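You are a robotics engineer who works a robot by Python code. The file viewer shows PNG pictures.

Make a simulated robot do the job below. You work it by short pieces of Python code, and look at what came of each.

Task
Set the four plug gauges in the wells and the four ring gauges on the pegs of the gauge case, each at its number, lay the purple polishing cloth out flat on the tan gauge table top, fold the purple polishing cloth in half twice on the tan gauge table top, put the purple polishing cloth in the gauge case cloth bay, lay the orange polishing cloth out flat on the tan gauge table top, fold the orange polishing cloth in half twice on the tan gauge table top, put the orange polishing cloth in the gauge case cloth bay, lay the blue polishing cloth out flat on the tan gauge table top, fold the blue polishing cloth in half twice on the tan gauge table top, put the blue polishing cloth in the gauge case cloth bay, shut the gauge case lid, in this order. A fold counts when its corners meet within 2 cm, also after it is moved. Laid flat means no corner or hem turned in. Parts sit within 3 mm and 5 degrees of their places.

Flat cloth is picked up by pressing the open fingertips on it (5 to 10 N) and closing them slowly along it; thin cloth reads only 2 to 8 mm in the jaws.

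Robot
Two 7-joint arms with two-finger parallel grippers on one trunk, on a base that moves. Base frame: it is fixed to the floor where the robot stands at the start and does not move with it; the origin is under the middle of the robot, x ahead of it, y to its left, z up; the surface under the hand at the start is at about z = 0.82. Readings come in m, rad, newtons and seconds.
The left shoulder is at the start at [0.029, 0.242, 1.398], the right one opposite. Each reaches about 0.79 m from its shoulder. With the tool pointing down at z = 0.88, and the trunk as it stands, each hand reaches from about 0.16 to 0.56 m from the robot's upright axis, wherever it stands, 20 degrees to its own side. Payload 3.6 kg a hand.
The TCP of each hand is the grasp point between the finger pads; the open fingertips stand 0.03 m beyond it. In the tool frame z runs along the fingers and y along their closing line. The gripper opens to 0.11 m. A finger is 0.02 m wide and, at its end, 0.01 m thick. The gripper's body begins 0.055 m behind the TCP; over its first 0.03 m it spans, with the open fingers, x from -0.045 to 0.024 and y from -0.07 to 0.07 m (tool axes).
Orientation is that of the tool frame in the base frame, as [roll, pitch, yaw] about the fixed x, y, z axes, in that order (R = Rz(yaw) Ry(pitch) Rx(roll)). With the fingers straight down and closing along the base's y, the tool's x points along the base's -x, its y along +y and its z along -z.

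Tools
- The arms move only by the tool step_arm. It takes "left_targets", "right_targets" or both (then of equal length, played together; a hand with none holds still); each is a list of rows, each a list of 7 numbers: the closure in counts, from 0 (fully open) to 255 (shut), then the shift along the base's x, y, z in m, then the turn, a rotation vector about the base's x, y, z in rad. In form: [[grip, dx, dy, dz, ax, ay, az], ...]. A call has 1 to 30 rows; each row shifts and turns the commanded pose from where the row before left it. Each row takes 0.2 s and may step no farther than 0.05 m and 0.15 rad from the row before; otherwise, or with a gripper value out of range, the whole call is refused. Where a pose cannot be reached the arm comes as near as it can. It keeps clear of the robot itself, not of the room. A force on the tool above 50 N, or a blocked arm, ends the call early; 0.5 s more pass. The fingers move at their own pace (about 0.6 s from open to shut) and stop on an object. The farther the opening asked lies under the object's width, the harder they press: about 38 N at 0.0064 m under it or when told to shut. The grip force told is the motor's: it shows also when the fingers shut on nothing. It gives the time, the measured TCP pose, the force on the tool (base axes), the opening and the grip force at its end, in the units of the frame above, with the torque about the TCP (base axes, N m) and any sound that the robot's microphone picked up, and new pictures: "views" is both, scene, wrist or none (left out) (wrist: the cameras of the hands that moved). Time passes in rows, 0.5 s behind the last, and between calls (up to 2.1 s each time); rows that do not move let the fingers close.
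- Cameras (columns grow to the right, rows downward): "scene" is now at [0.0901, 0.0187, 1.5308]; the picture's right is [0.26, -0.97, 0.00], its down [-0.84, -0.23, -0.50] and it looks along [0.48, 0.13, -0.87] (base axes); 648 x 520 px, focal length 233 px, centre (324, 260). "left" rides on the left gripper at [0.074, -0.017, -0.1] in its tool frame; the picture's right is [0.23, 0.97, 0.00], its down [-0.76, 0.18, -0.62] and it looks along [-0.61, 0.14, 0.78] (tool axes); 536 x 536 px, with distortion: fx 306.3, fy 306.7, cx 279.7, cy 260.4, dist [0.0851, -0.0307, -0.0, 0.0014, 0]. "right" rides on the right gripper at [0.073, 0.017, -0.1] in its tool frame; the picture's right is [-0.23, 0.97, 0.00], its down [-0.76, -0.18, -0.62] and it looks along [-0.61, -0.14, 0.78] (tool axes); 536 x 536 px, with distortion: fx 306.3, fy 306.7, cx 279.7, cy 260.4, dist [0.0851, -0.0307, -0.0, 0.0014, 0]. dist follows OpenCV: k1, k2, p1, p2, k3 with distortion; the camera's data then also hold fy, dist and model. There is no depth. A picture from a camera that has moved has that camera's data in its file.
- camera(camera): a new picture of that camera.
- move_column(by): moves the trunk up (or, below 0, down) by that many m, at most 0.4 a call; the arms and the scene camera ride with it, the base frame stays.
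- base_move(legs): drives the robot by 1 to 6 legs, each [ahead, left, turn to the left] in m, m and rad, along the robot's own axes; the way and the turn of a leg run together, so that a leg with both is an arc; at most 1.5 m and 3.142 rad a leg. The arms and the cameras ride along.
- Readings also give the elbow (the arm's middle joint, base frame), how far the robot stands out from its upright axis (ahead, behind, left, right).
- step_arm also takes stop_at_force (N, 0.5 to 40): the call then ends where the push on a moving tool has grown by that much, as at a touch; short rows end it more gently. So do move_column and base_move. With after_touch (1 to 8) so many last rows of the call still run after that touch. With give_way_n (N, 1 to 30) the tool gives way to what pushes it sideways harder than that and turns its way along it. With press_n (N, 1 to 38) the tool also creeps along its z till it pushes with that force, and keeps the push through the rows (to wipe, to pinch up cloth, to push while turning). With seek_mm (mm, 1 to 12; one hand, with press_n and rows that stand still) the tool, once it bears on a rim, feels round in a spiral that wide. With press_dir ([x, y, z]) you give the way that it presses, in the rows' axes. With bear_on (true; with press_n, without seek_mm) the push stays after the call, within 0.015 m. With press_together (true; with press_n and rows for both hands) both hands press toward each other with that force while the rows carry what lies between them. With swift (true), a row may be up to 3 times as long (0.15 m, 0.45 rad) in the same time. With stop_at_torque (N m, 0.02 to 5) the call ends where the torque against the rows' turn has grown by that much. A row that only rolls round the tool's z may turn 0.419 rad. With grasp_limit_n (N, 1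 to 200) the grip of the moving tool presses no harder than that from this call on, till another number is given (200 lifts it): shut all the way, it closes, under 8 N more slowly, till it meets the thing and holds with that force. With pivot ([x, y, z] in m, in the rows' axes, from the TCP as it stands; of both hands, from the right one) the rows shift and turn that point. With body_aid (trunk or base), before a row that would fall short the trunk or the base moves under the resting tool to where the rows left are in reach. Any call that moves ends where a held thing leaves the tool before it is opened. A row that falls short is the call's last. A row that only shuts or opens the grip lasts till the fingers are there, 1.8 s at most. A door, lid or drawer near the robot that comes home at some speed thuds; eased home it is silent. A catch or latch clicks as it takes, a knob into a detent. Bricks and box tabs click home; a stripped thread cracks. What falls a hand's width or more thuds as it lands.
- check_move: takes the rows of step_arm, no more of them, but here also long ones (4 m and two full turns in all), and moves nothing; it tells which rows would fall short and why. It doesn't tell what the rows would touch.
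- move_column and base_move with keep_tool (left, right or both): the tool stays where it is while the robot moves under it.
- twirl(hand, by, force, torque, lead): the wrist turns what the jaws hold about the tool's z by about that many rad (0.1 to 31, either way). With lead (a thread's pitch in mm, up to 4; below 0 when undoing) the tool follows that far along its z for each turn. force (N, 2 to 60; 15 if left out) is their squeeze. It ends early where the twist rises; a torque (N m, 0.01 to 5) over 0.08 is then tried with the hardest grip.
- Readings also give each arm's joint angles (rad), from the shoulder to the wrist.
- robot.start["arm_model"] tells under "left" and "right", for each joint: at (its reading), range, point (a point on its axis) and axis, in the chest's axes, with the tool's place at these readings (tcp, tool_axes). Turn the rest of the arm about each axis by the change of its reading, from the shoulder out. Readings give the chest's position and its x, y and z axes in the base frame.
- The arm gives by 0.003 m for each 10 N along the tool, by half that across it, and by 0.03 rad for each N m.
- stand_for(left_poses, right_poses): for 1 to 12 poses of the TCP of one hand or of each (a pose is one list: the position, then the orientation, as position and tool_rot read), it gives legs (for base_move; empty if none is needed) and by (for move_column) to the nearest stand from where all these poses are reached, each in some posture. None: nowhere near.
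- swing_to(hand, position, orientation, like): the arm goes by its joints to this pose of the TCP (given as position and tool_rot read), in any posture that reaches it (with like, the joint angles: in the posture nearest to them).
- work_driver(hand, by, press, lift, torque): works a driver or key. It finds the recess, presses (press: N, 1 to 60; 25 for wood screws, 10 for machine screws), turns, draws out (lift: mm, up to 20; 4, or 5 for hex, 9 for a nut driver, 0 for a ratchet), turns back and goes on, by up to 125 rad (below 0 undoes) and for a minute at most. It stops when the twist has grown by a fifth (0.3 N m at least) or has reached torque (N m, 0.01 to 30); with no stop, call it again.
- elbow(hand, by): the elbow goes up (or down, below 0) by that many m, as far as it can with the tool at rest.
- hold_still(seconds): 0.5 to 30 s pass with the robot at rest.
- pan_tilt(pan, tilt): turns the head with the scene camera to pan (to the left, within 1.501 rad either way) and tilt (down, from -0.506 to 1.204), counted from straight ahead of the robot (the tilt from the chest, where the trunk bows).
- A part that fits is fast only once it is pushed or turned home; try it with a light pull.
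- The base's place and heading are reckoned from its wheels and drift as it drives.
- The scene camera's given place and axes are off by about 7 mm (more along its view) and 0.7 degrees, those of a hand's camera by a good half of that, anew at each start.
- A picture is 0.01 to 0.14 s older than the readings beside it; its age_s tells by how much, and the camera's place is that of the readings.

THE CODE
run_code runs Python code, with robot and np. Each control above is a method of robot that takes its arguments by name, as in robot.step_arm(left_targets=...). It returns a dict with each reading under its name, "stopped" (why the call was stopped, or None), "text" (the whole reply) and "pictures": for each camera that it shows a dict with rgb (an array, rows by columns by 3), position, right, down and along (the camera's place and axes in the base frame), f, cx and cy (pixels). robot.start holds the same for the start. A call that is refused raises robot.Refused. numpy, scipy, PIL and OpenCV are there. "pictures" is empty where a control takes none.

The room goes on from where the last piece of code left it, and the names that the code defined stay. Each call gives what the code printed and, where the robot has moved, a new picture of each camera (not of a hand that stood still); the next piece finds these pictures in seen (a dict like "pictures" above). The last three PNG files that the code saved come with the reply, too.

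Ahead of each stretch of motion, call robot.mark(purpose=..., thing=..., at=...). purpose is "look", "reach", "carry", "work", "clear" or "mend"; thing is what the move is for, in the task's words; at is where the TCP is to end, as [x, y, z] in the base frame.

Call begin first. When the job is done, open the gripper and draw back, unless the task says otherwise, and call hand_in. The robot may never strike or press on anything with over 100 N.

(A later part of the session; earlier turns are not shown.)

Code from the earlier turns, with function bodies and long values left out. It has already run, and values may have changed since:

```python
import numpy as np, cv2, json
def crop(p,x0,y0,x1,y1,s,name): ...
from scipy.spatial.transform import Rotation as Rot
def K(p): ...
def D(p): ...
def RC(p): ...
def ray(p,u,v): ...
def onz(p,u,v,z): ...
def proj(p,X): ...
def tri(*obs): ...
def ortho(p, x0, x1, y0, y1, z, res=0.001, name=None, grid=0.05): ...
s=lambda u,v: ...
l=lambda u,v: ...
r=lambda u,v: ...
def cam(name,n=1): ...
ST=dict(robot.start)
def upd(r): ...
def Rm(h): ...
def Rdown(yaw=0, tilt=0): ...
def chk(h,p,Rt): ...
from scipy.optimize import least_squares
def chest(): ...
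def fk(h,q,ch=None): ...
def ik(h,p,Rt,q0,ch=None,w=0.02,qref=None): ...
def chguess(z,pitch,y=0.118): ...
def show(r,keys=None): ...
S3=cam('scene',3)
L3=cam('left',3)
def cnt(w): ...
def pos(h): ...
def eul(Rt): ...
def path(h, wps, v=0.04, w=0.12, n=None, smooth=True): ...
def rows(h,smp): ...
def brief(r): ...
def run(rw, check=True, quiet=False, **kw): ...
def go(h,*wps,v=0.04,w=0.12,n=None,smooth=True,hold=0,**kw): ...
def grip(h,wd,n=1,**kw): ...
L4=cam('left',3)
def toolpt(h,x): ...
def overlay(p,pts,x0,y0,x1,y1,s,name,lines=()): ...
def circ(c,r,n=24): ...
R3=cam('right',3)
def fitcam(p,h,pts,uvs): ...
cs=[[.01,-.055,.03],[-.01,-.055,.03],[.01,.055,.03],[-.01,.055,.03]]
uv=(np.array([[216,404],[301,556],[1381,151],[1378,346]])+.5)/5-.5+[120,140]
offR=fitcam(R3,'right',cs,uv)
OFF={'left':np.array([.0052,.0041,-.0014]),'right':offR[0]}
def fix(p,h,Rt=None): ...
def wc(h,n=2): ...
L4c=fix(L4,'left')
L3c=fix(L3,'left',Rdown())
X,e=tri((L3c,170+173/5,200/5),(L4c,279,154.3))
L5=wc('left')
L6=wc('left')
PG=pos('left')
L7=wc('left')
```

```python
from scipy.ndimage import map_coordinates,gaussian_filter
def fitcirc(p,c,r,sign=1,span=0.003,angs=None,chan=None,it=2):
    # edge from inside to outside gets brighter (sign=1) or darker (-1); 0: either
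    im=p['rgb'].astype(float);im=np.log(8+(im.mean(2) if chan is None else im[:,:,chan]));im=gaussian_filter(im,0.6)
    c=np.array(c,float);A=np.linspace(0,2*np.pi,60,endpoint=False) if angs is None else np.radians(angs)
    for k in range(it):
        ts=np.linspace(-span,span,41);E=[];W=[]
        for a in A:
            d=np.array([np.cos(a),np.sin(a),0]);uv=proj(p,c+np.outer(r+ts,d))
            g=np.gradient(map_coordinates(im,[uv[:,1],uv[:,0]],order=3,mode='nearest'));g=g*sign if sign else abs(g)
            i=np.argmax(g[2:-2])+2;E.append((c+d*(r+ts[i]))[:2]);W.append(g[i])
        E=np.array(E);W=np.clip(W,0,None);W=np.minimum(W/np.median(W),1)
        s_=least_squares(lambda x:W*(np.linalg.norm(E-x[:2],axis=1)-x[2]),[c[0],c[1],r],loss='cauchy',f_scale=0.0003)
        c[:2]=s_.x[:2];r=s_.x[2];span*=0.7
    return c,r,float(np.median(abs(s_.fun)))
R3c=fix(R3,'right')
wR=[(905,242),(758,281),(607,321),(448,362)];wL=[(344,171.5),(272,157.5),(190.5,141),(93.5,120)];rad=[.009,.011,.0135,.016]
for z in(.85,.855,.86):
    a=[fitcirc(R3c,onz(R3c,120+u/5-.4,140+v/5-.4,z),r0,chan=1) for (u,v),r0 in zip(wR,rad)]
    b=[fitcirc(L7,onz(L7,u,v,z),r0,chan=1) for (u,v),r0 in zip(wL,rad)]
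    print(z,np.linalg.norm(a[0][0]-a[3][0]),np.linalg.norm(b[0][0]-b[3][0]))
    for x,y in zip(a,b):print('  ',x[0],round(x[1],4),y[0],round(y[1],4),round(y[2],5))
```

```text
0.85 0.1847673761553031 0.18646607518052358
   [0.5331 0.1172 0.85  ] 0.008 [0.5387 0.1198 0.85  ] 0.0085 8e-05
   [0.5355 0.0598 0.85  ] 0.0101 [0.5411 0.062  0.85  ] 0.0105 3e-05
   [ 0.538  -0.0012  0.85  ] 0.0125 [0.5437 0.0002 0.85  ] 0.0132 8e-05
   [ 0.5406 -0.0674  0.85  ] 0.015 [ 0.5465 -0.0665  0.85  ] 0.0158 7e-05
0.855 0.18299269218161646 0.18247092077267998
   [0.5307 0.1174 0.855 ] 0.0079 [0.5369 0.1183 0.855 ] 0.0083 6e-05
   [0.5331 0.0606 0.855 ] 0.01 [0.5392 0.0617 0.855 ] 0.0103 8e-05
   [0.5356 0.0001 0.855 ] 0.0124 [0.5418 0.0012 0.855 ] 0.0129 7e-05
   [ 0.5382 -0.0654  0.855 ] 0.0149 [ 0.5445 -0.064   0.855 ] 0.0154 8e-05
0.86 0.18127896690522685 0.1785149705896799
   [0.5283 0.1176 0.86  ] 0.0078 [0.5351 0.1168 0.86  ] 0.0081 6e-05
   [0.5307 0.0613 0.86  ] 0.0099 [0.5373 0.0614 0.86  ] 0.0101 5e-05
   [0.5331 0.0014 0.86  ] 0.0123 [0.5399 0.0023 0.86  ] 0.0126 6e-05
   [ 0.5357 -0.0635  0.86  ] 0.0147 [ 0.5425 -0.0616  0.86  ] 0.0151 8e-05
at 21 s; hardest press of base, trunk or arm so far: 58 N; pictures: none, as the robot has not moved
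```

```python
def tool_onx(p,u,v,x):
    o,d=ray(p,u,v);o=p['tR'].inv().apply(o-p['tp']);d=p['tR'].inv().apply(d);return o+d*(x-o[0])/d[0]
def tool_onz(p,u,v,z):
    o,d=ray(p,u,v);o=p['tR'].inv().apply(o-p['tp']);d=p['tR'].inv().apply(d);return o+d*(z-o[2])/d[2]
print(tool_onx(L7,271.2,167.2,0.0094),tool_onz(L7,130+690/5-.4,60+935/5-.4,0.0093))
W7=[fitcirc(L7,onz(L7,u,v,.854),r0,chan=1)[0] for (u,v),r0 in zip(wL,rad)]
go('left',([W7[1][0],W7[1][1],0.936],Rdown()),v=0.025)
L8=wc('left')
for z in(.852,.854,.856):
    a=[fitcirc(L7,onz(L7,u,v,z),r0,chan=1)[0] for (u,v),r0 in zip(wL,rad)]
    b=[fitcirc(L8,x,r0,chan=1)[0] for x,r0 in zip(a,rad)]
    print(z,[(y-x)[:2]*1000 for x,y in zip(a,b)])
crop(L8,200,120,340,260,8,'a.png')
```

```text
[ 0.0094 -0.0014  0.0723] [-0.0012  0.0006  0.0093]
t 22.6
 left p [0.5398, 0.0621, 0.9359] rot [-3.138, 0.0, 3.138] F [0.2, 0.2, -1.1] w 0.0133 gf 38.3 elbow [0.35 0.28 1.11] q [ 1.3 -0.2 -1.1  0.9  1.7 -2.1  1.7]
 right p [0.351, 0.1206, 1.2811] rot [-3.142, 0.0, 3.129] F [0.2, 0.1, 0.1] w 0.1100 gf 0.0 elbow [ 0.29 -0.16  1.43] q [ 2.5  0.2 -1.6  1.6 -1.5  2.  -2.4]
 >> left joints allow a turn about the tool's z of: [4.538, -1.396]
0.852 [array([-0.753 , -0.0018]), array([-0.8849, -0.1946]), array([-0.8789, -0.2271]), array([-0.8387, -0.2867])]
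0.854 [array([-0.8492, -0.1552]), array([-0.9879, -0.1983]), array([-0.9843, -0.0987]), array([-0.9399, -0.0308])]
0.856 [array([-0.9462, -0.2881]), array([-1.0778, -0.1918]), array([-1.0816,  0.0293]), array([-1.0466,  0.2566])]
at 23 s; hardest press of base, trunk or arm so far: 58 N; pictures: scene, left, a.png
```

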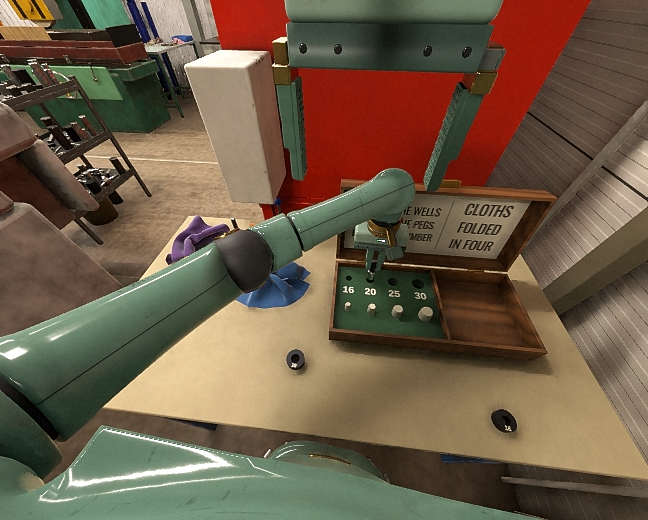

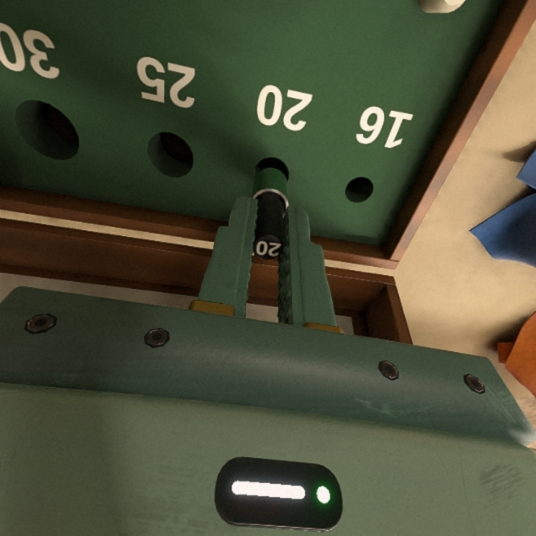

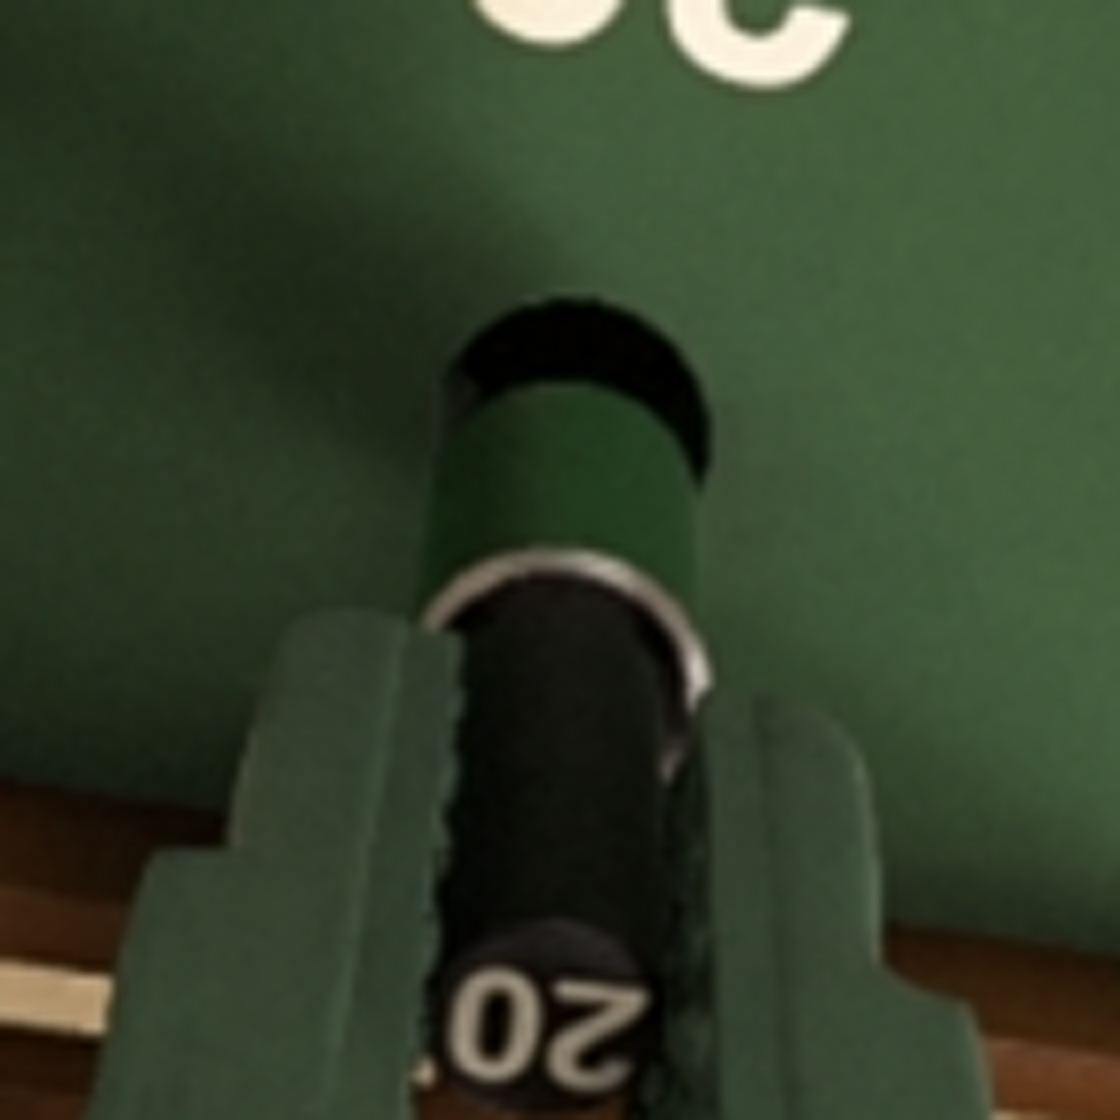

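```python
w=fitcirc(L8,W7[1],.0104,chan=1,angs=np.arange(100,260,5));print(w)
b=fitcirc(L8,toolpt('left',[-.0006,0,.0733]),.010,sign=-1,chan=1,angs=np.arange(135,235,4),span=.002);print(b)
robot.mark(purpose='carry',thing='plug gauge 20',at=[0.538,0.0616,0.90])
p=pos('left');t=p+[-0.0019,-0.0002,0]
r_=go('left',([t[0],t[1],0.931],),([t[0],t[1],0.89],),v=0.005,smooth=False,stop_at_force=7)
```

```text
(array([0.5386, 0.0615, 0.854 ]), np.float64(0.010449651895308623), 6.297489804002042e-05)
(array([0.5407, 0.0618, 0.8626]), np.float64(0.010236536061256594), 1.5478937384749009e-06)
t 25.1
 left p [0.5381, 0.0621, 0.8999] rot [-3.138, 0.0, 3.138] F [0.3, 0.4, -1.5] w 0.0133 gf 37.6 elbow [0.34 0.28 1.09] q [ 1.3 -0.2 -1.1  0.9  1.6 -2.   1.6]
 right p [0.3507, 0.1206, 1.2812] rot [-3.142, 0.0, 3.129] F [-0.2, 0.2, -0.2] w 0.1100 gf 0.1 elbow [ 0.29 -0.16  1.43] q [ 2.5  0.2 -1.6  1.6 -1.5  2.  -2.4]
 >> left joints allow a turn about the tool's z of: [4.538, -1.396]
 >> stopped in row 10 (left hand): the force on the tool changed by as much as was asked; the commanded pose now lies on the row's line, as far along as the tool got
at 25 s; hardest press of base, trunk or arm so far: 58 N; pictures: scene, left
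```

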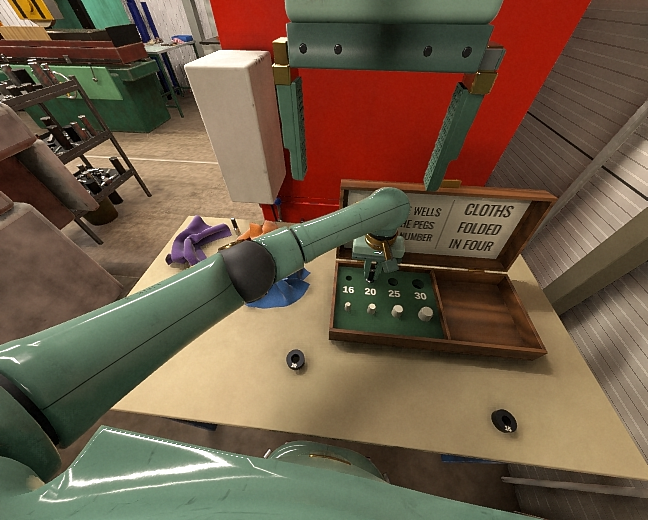

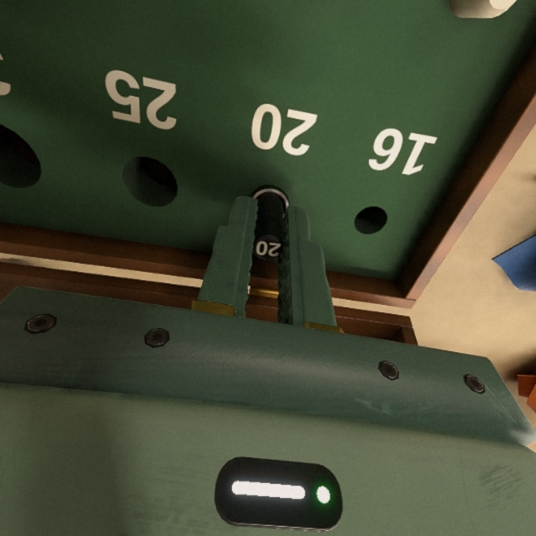

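```python
def chh(hd,x=-0.001,y=0.12):
    c,A=chest();Rz=Rot.from_euler('z',hd).as_matrix();b=np.array([-0.001,0.12,0]);return np.array([x,y,0])+Rz@(c-b),Rz@A
q0=np.array(ST['left_joint angles'])
for hd in(-.15,-.2,-.25):
  for nm,p,yaw,t in(('w30',[.545,-.064,.9],-.45,.3),('w30u',[.545,-.064,.99],-.45,.3),('p16',[.686,.505,.89],0,.35),('p25',[.705,.243,.89],-.7,.45),('p25',[.705,.243,.89],-.7,.35),('g25',[.447,0,.89],0,0)):
    q,e=ik('left',np.array(p),Rdown(yaw,t),q0,chh(hd));print(hd,nm,q.round(2),round(e,4))
print(tool_onz(L8,12,287,-.055),tool_onz(L8,488,357,-.055))
p=pos('left')
robot.mark(purpose='clear',thing='plug gauge 20',at=[p[0],p[1],0.96])
grip('left',0.04,quiet=True)
go('left',([p[0]-.002,p[1],0.96],),v=0.035,quiet=True)
L9=wc('left');crop(L9,130,60,430,290,4,'a.png')
R30=Rdown(-.45,.3)
robot.mark(purpose='reach',thing='plug gauge 30',at=[0.249,0.657,0.893])
go('left',([0.48,0.2,0.985],None,0.045),([0.38,0.5,0.985],Rdown(-.2,.1)),([0.24,0.66,0.955],R30),v=0.045)
L10=wc('left');crop(L10,170,80,370,280,5,'b.png')
```

```text
-0.15 w30 [ 1.26 -0.2  -1.26  0.89  1.28 -1.64  1.23] 0.0
-0.15 w30u [ 1.37 -0.19 -1.15  1.01  1.44 -1.9   1.37] 0.0
-0.15 p16 [ 1.09  0.8  -0.85  0.94  1.44 -1.4   0.56] 0.0
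-0.15 p25 [ 1.16  0.42 -0.92  0.92  1.42 -1.34  0.15] 0.0
-0.15 p25 [ 1.23  0.36 -0.95  0.8   1.46 -1.44  0.16] 0.0001
-0.15 g25 [ 1.17 -0.   -1.28  1.34  1.7  -2.09  2.09] 0.0
-0.2 w30 [ 1.24 -0.12 -1.24  1.    1.28 -1.69  1.3 ] 0.0
-0.2 w30u [ 1.35 -0.11 -1.13  1.11  1.46 -1.95  1.43] 0.0
-0.2 p16 [ 1.03  0.9  -0.82  1.02  1.46 -1.4   0.59] 0.0
-0.2 p25 [ 1.12  0.51 -0.88  1.02  1.42 -1.37  0.2 ] 0.0
-0.2 p25 [ 1.18  0.46 -0.91  0.92  1.46 -1.47  0.22] 0.0
-0.2 g25 [ 1.17  0.07 -1.29  1.4   1.72 -2.09  2.14] 0.0
-0.25 w30 [ 1.22 -0.04 -1.21  1.09  1.29 -1.73  1.36] 0.0
-0.25 w30u [ 1.33 -0.03 -1.12  1.19  1.48 -2.    1.5 ] 0.0
-0.25 p16 [ 0.96  0.99 -0.79  1.08  1.49 -1.38  0.62] 0.0
-0.25 p25 [ 1.06  0.59 -0.84  1.11  1.42 -1.38  0.24] 0.0
-0.25 p25 [ 1.13  0.55 -0.87  1.02  1.46 -1.49  0.27] 0.0
-0.25 g25 [ 1.17  0.15 -1.29  1.47  1.74 -2.08  2.18] 0.0
[ 0.024  -0.0544 -0.055 ] [ 0.0247  0.0524 -0.055 ]
t 30.8
 left p [0.2398, 0.6607, 0.9545] rot [3.136, 0.302, 2.691] F [0.4, -0.3, 0.1] w 0.0432 gf 0.0 elbow [-0.03  0.64  1.32] q [ 0.9  2.2 -1.4  2.1  2.1 -0.7 -0.5]
 right p [0.3507, 0.1208, 1.2812] rot [-3.142, 0.0, 3.129] F [-0.1, -0.1, 0.2] w 0.1100 gf 0.1 elbow [ 0.29 -0.16  1.43] q [ 2.5  0.2 -1.6  1.6 -1.5  2.  -2.4]
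 >> left joints allow a turn about the tool's z of: [2.793, -4.189]
at 31 s; hardest press of base, trunk or arm so far: 58 N; pictures: scene, left, a.png, b.png
```

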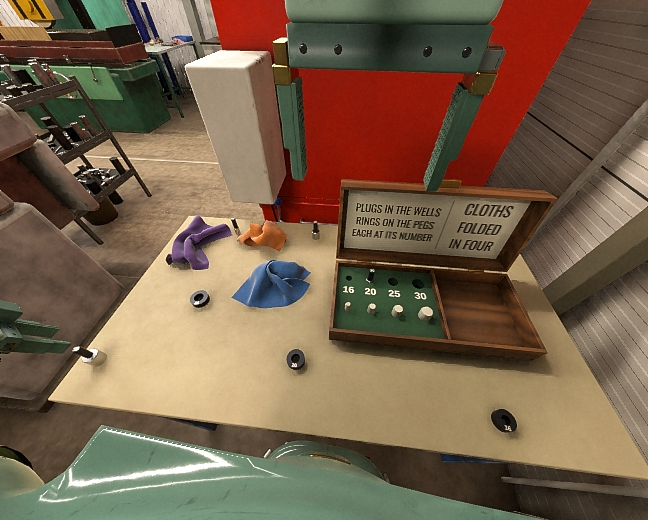

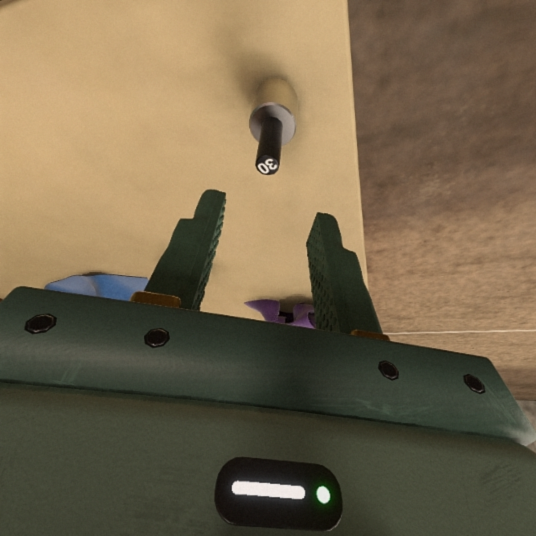

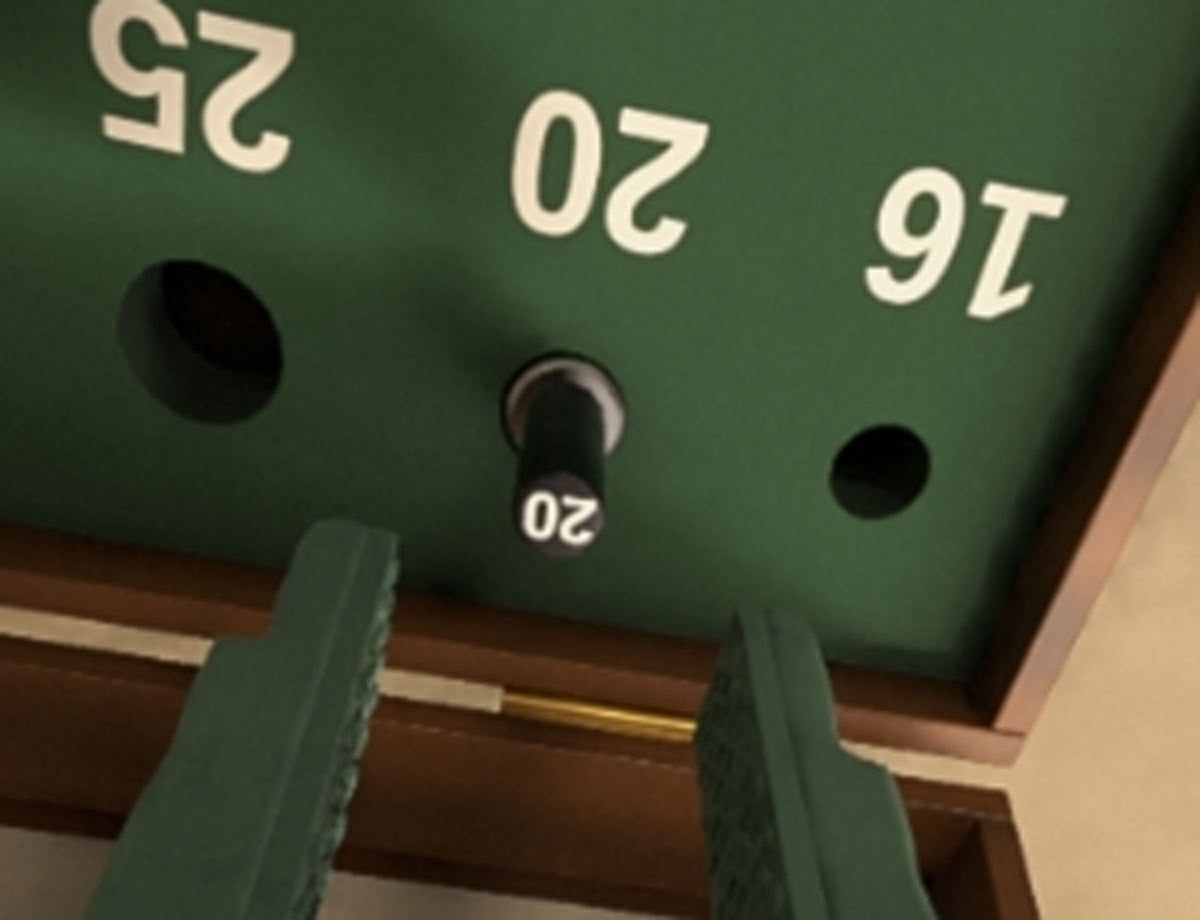

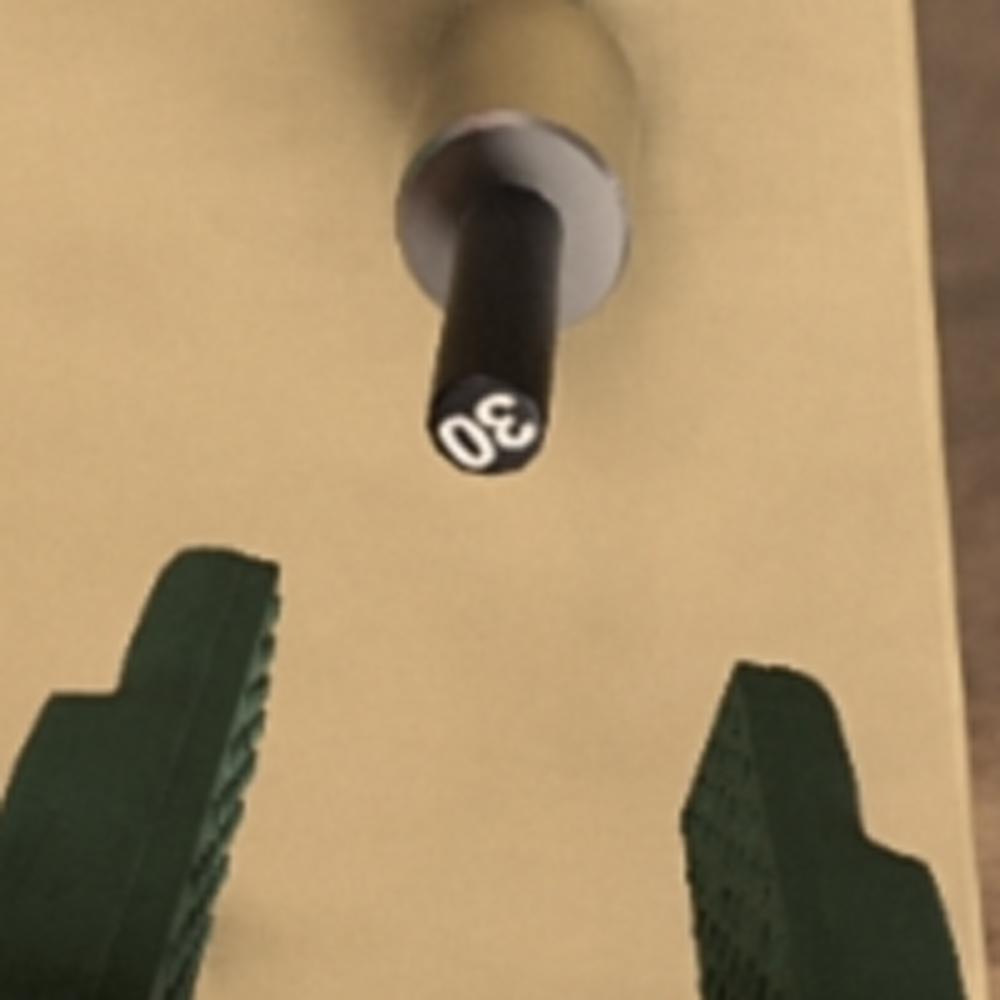

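```python
X=onz(L10,267.2,164.2,.882);print(X,fitcirc(L10,X,.0066,angs=np.arange(-90,90,6)-25),fitcirc(L10,[X[0],X[1],.846],.015,sign=0))
def graspP(X,Rt,z=.871,d=0.02): return np.array([X[0],X[1],z])-Rt.apply([0,0,d])
go('left',(graspP(X,R30),R30,0.04),v=0.025)
L11=wc('left');overlay(L11,[toolpt('left',[0,0,.02])],170,110,370,310,5,'a.png',[circ([X[0],X[1],.882],.0066),circ([X[0],X[1],.846],.015),circ([X[0],X[1],.818],.015)])
```

```text
[0.2476 0.6528 0.882 ] (array([0.2483, 0.6522, 0.882 ]), np.float64(0.0065947081109886466), 6.52426131710804e-05) (array([0.2476, 0.6526, 0.846 ]), np.float64(0.014332479767421686), 0.00016805022536447493)
t 32.2
 left p [0.2429, 0.6546, 0.8901] rot [3.138, 0.3, 2.691] F [0.4, -0.2, 0.0] w 0.0403 gf 0.1 elbow [0.   0.66 1.29] q [ 0.8  2.  -1.5  2.   2.  -0.5 -0.5]
 right p [0.3508, 0.1209, 1.2812] rot [-3.142, 0.002, 3.129] F [0.1, 0.2, 0.0] w 0.1100 gf 0.0 elbow [ 0.29 -0.16  1.43] q [ 2.5  0.2 -1.6  1.6 -1.5  2.  -2.4]
 >> left joints allow a turn about the tool's z of: [2.618, -4.363]
at 32 s; hardest press of base, trunk or arm so far: 58 N; pictures: scene, left, a.png
```

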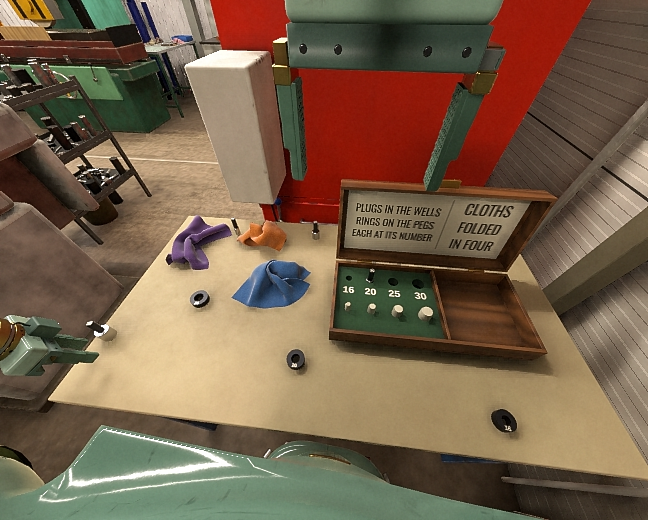

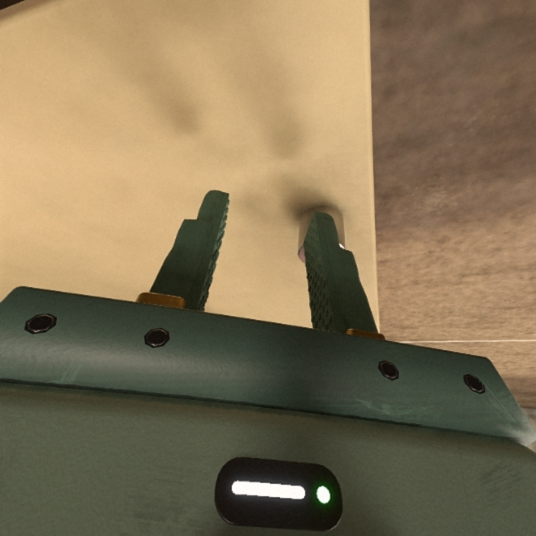

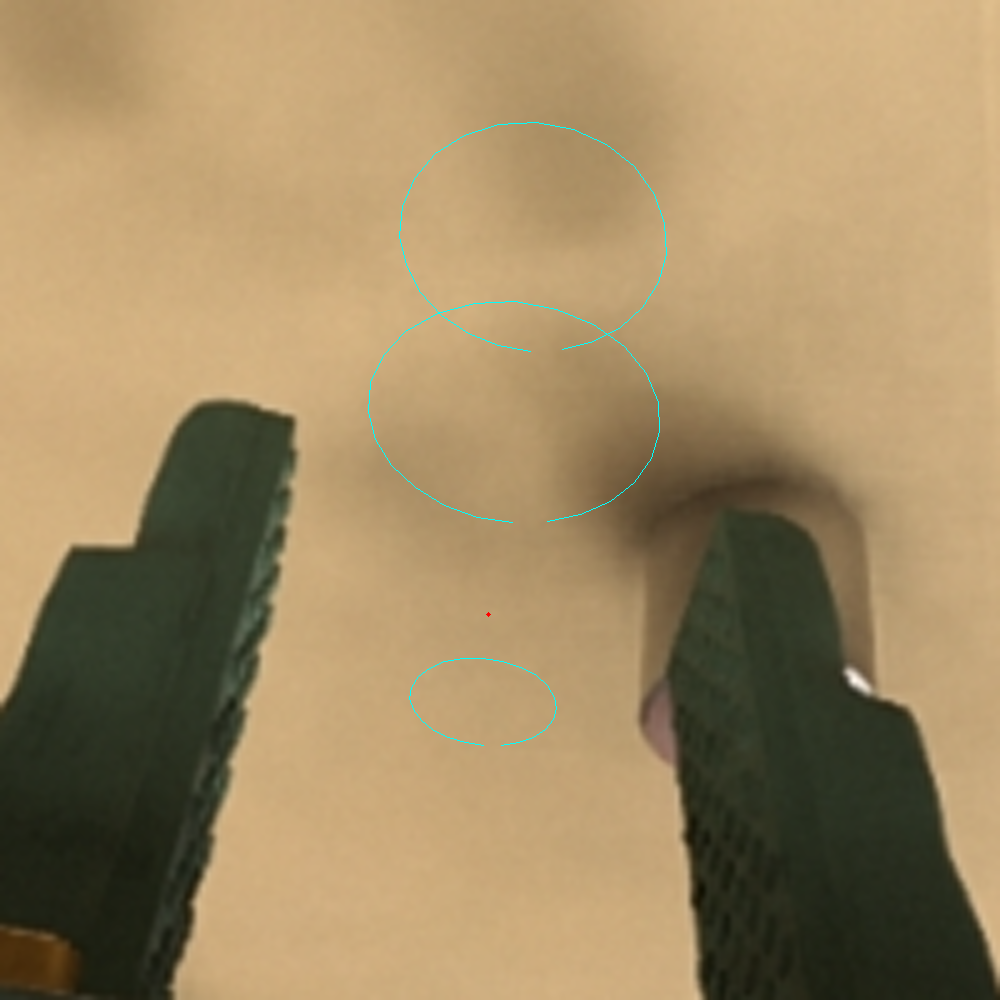

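```python
S4=cam('scene',3);L11=wc('left')
crop(S4,50,290,160,390,9,'a.png');crop(S3,50,290,160,390,9,'b.png')
print(ST['t'],tool_onz(L11,322,206,.1),onz(L11,321.5,205.5,.818))
```

```text
32.2 [-0.0207  0.0428  0.1   ] [0.2882 0.6735 0.818 ]
at 32 s; hardest press of base, trunk or arm so far: 58 N; pictures: a.png, b.png
```

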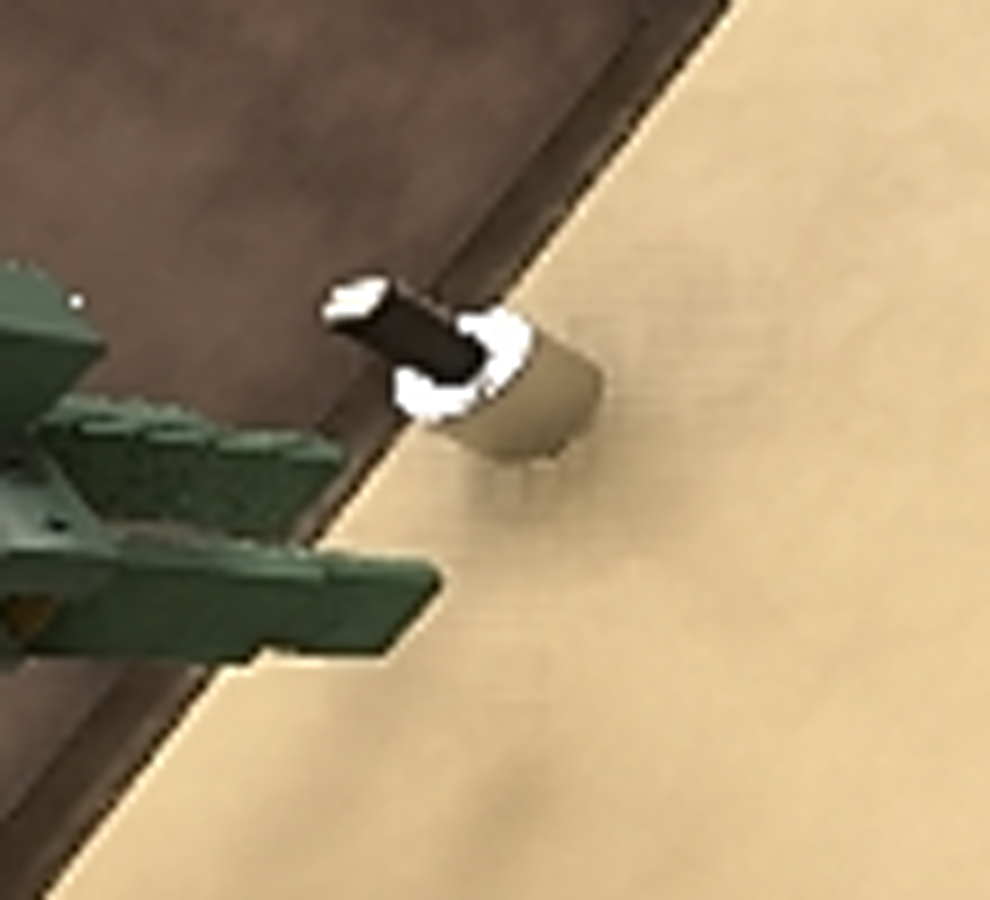

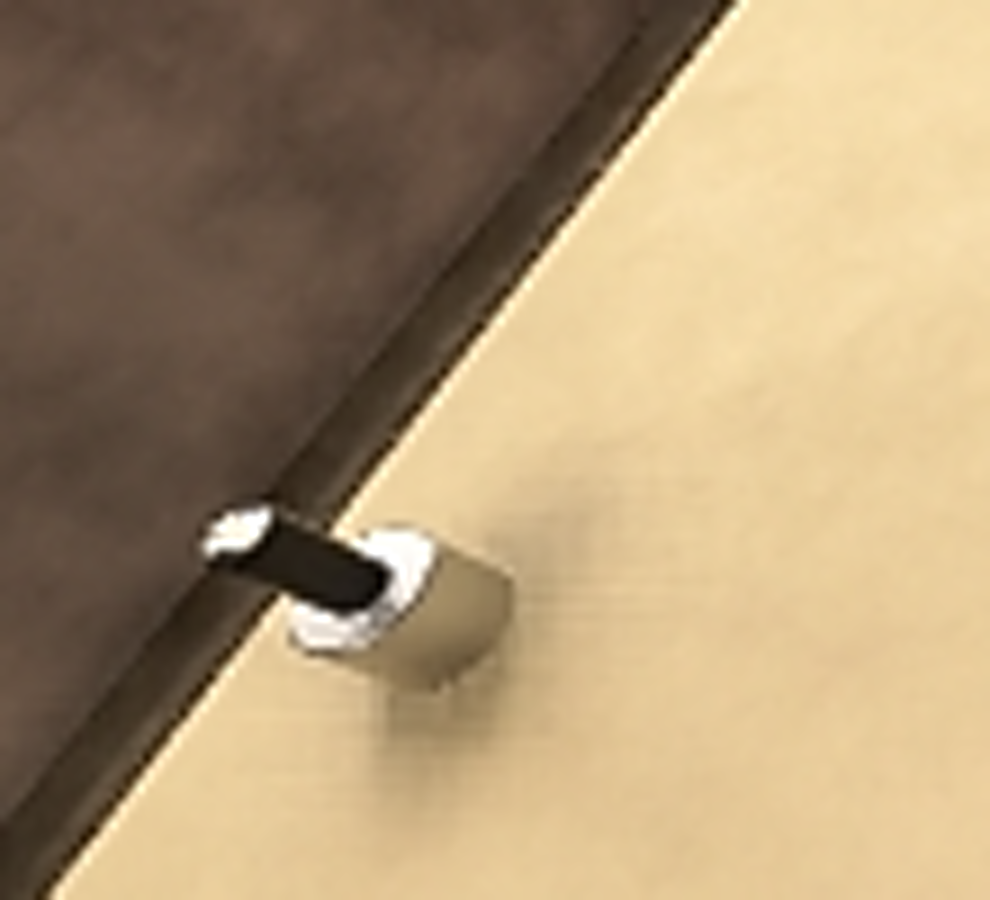

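```python
a=onz(S3,50+240/9-.45,290+533/9-.45,.882);b=onz(S4,50+357/9-.45,290+300/9-.45,.882)
X2=X+b-a;print(a,b,X2)
gp=graspP(X2,R30);fw=np.array([np.cos(-.45),np.sin(-.45),0])
robot.mark(purpose='mend',thing='plug gauge 30',at=list(gp))
go('left',(gp-fw*0.04+[0,0,.005],),(gp-fw*0.022+[0,0,.003],),v=0.02)
L12=wc('left');overlay(L12,[toolpt('left',[0,0,.02])],170,130,370,330,5,'a.png',[circ([X2[0],X2[1],.882],.0066),circ([X2[0],X2[1],.846],.015),circ([X2[0],X2[1],.818],.015)])
```

```text
[0.2521 0.6562 0.882 ] [0.3066 0.6747 0.882 ] [0.3021 0.6713 0.882 ]
t 33.7
 left p [0.2767, 0.6842, 0.8927] rot [-3.141, 0.298, 2.691] F [0.6, -0.2, 0.1] w 0.0403 gf 0.0 elbow [0.02 0.66 1.27] q [ 0.8  1.9 -1.5  1.9  2.1 -0.7 -0.6]
 right p [0.3509, 0.121, 1.2811] rot [-3.14, 0.002, 3.129] F [-0.2, 0.1, 0.0] w 0.1100 gf 0.1 elbow [ 0.29 -0.16  1.43] q [ 2.5  0.2 -1.6  1.6 -1.5  2.  -2.4]
 >> left joints allow a turn about the tool's z of: [2.618, -4.189]
at 34 s; hardest press of base, trunk or arm so far: 58 N; pictures: scene, left, a.png
```

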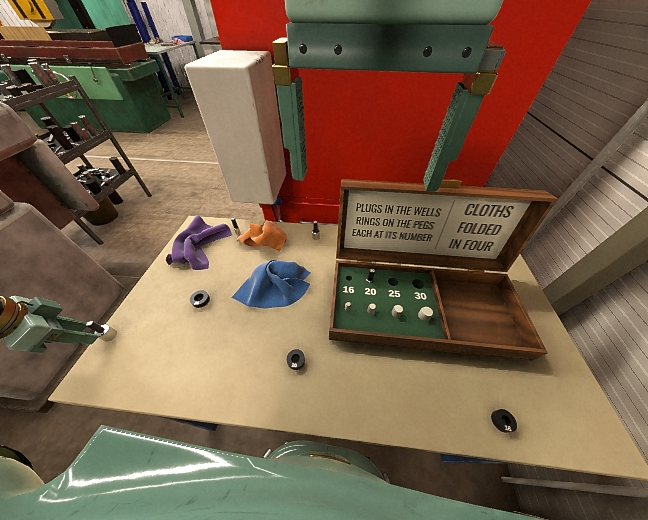

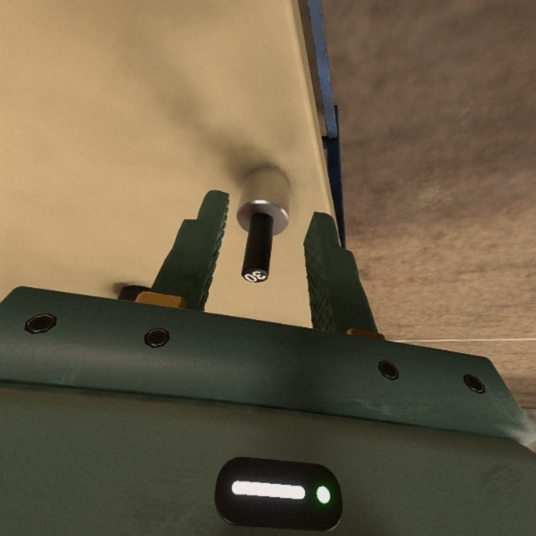

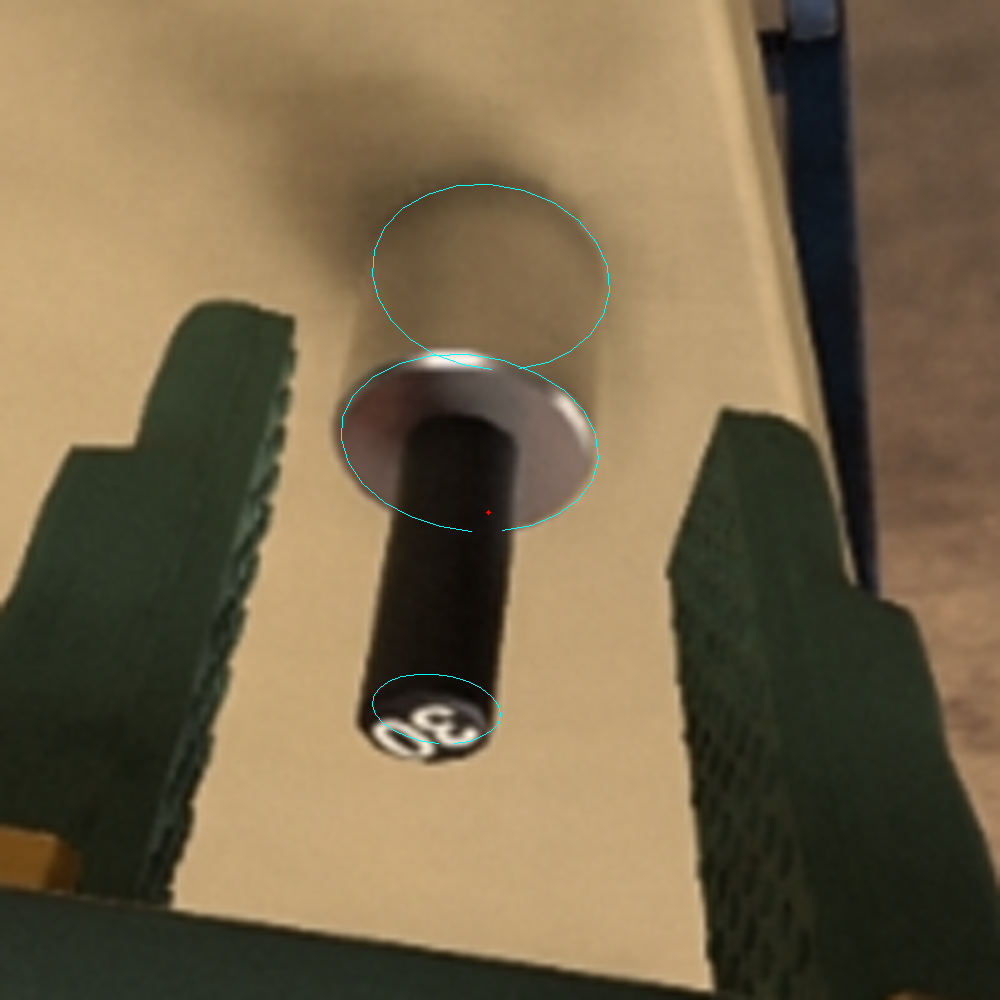

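```python
X3=onz(L12,170+428/5-.4,130+728/5-.4,.8845);c=onz(L12,170+466/5-.4,130+441/5-.4,.8485);print(X3,c)
X3=(X3+c)/2
gp=graspP(X3,R30,z=.873)
go('left',(gp,R30),v=0.015)
L13=wc('left');overlay(L13,[toolpt('left',[0,0,.02])],170,110,370,310,5,'a.png',[circ([X3[0],X3[1],.8845],.0066),circ([X3[0],X3[1],.8485],.015),circ([X3[0],X3[1],.8205],.015)])
```

```text
[0.3016 0.6709 0.8845] [0.2982 0.6723 0.8485]
t 34.5
 left p [0.2943, 0.6736, 0.8926] rot [-3.141, 0.298, 2.691] F [0.1, -0.1, -0.1] w 0.0403 gf 0.0 elbow [0.03 0.67 1.26] q [ 0.8  1.9 -1.4  1.9  2.  -0.7 -0.5]
 right p [0.3508, 0.121, 1.2811] rot [-3.14, 0.002, 3.129] F [-0.1, 0.1, 0.1] w 0.1100 gf 0.1 elbow [ 0.29 -0.16  1.43] q [ 2.5  0.2 -1.6  1.6 -1.5  2.  -2.4]
 >> left joints allow a turn about the tool's z of: [2.618, -4.189]
at 35 s; hardest press of base, trunk or arm so far: 58 N; pictures: scene, left, a.png
```

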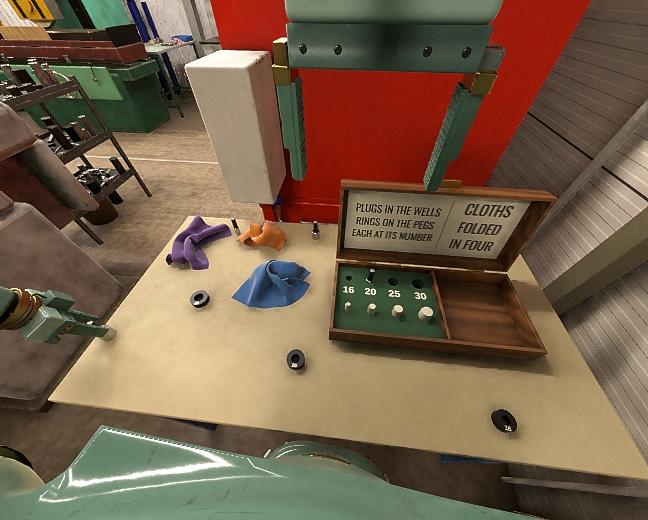

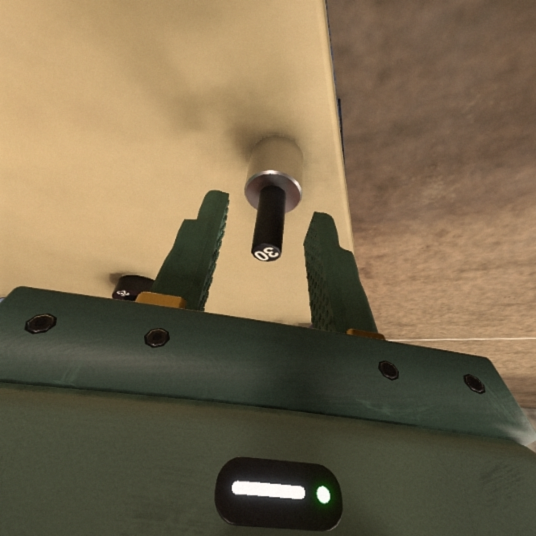

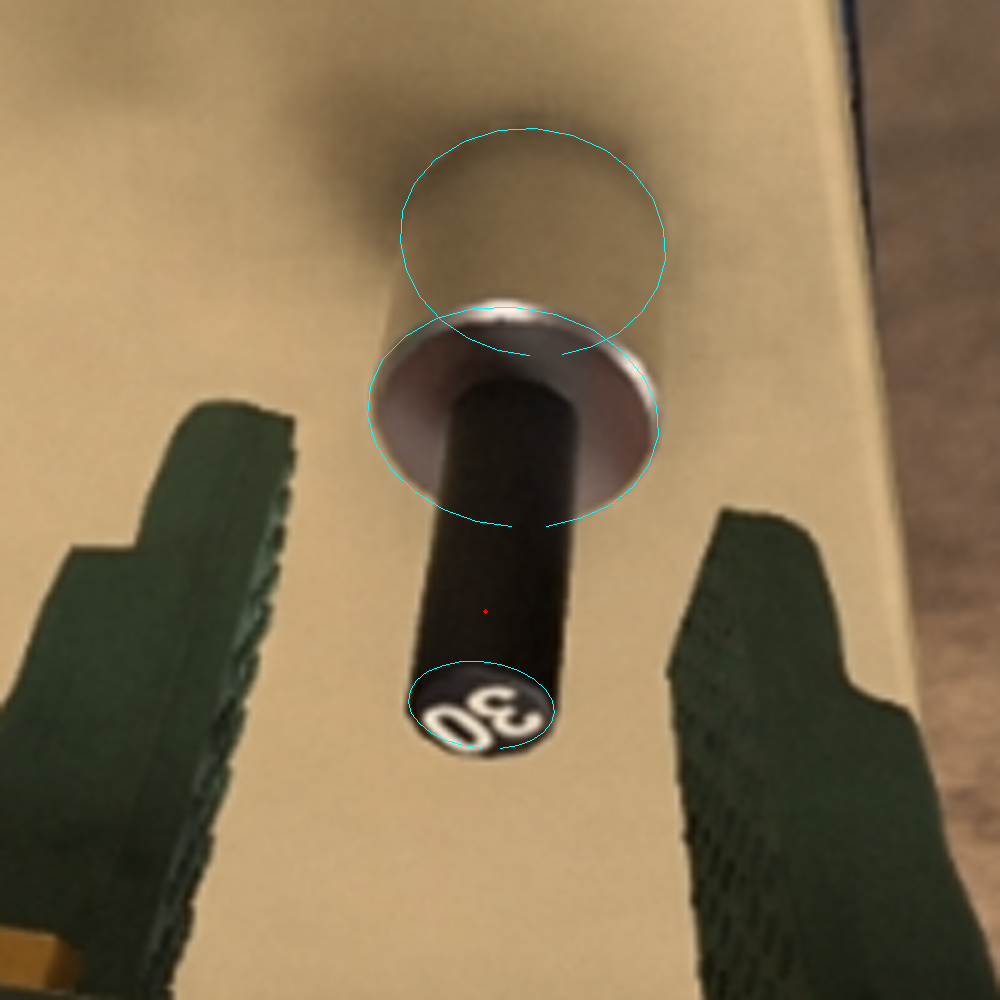

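```python
robot.mark(purpose='reach',thing='plug gauge 30',at=list(pos('left')))
grip('left',0.0,quiet=True);L14=wc('left');PG=pos('left');RG=Rm('left');print(ST['left_width'])
robot.mark(purpose='carry',thing='plug gauge 30',at=[0.54,-0.062,0.90])
go('left',(PG+[0.005,-.005,.05],),([0.40,0.56,0.985],Rdown(-.28,.3)),v=0.045)
r_=upd(robot.base_move(legs=[[0,0,-0.17]]));brief(r_);print(ST['robot x, y, heading'])
L15=wc('left')
print(chk('left',[.53,-.058,.985],R30))
```

```text
0.0133
t 37.9
 left p [0.4012, 0.5596, 0.9855] rot [-3.14, 0.3, 2.862] F [0.5, -0.4, -2.4] w 0.0133 gf 38.4 elbow [0.08 0.67 1.23] q [ 0.8  1.7 -0.8  2.1  1.8 -1.3  0.5]
 right p [0.3509, 0.1211, 1.2811] rot [-3.14, 0.0, 3.129] F [0.0, 0.0, 0.4] w 0.1100 gf 0.2 elbow [ 0.29 -0.16  1.43] q [ 2.5  0.2 -1.6  1.6 -1.5  2.  -2.4]
 >> left joints allow a turn about the tool's z of: [3.491, -2.443]
t 39.0
 left p [0.4708, 0.4846, 0.9851] rot [-3.138, 0.3, 2.69] F [0.4, -0.3, -2.2] w 0.0133 gf 38.1 elbow [0.18 0.65 1.23] q [ 0.8  1.7 -0.8  2.1  1.8 -1.3  0.5]
 right p [0.3459, 0.0612, 1.281] rot [-3.139, 0.0, 2.957] F [0.3, 0.3, 0.0] w 0.1100 gf 0.1 elbow [ 0.23 -0.2   1.43] q [ 2.5  0.2 -1.6  1.6 -1.5  2.  -2.4]
[0.0015, 0.1185, -0.176]
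every row is in reach
at 39 s; hardest press of base, trunk or arm so far: 58 N; pictures: scene, right, left
```

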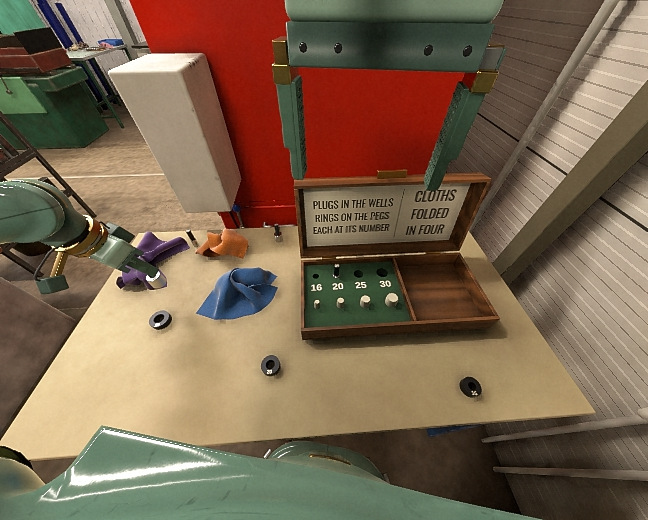

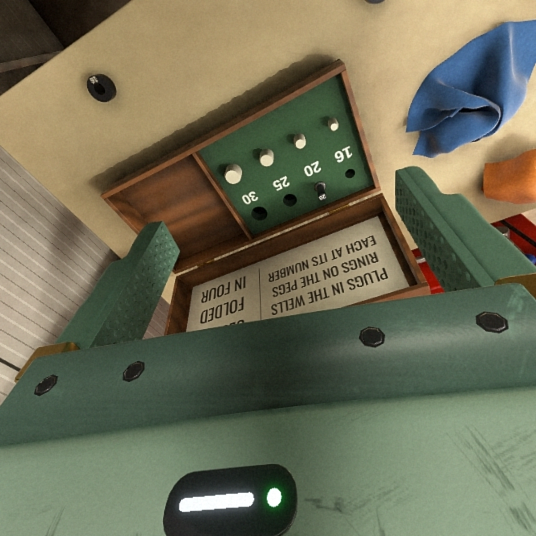

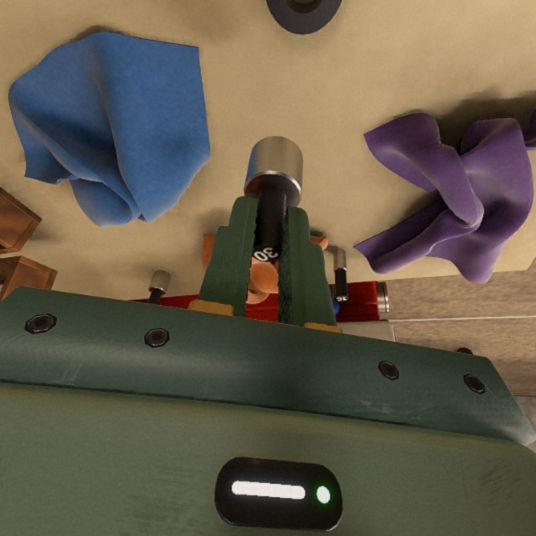

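```python
go('left',([0.49,0.08,0.985],R30),([0.533,-0.059,0.975],),v=0.045)
L16=wc('left')
WL=[np.array(w) for w in W7]
for z in(.851,.854,.857):
    f=[fitcirc(L16,onz(L16,*proj(L16,WL[i])[0],z),rad[i]-.0006,chan=1,span=.005) for i in(0,2,3)];print(z,f,np.linalg.norm(f[0][0]-f[2][0]))
overlay(L16,[],150,60,450,290,5,'a.png',[circ(c,r) for c,r,e in f])
```

```text
t 42.3
 left p [0.5328, -0.0602, 0.9761] rot [-3.141, 0.302, 2.689] F [0.1, -0.7, -2.0] w 0.0133 gf 38.1 elbow [0.38 0.23 1.11] q [ 1.3 -0.1 -1.2  1.1  1.5 -1.9  1.5]
 right p [0.3462, 0.06, 1.281] rot [-3.141, 0.0, 2.957] F [-0.1, -0.3, 0.2] w 0.1100 gf 0.1 elbow [ 0.23 -0.2   1.43] q [ 2.5  0.2 -1.6  1.6 -1.5  2.  -2.4]
 >> left joints allow a turn about the tool's z of: [4.363, -1.571]
0.851 [(array([0.5391, 0.1199, 0.851 ]), np.float64(0.00720919704050138), 0.0004105609592025502), (array([ 0.5448, -0.0008,  0.851 ]), np.float64(0.013284073126245367), 1.5102960258842311e-05), (array([ 0.5474, -0.0676,  0.851 ]), np.float64(0.015731317611017516), 5.354710147734784e-05)] 0.18767075989361964
0.854 [(array([0.5375, 0.1176, 0.854 ]), np.float64(0.00708555722439327), 0.0004235355343936133), (array([ 0.5431, -0.0011,  0.854 ]), np.float64(0.0130826487455394), 1.5270492103603914e-05), (array([ 0.5457, -0.067 ,  0.854 ]), np.float64(0.015497644608121667), 5.336151440990906e-05)] 0.18471186329088243
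0.857 [(array([0.5359, 0.1149, 0.857 ]), np.float64(0.007026735334606926), 0.00038552780241668365), (array([ 0.5414, -0.0015,  0.857 ]), np.float64(0.012872114787008853), 1.7242822149964917e-05), (array([ 0.544 , -0.0663,  0.857 ]), np.float64(0.015250709953573999), 5.377771533345359e-05)] 0.1813997119034892
at 42 s; hardest press of base, trunk or arm so far: 58 N; pictures: scene, left, a.png
```

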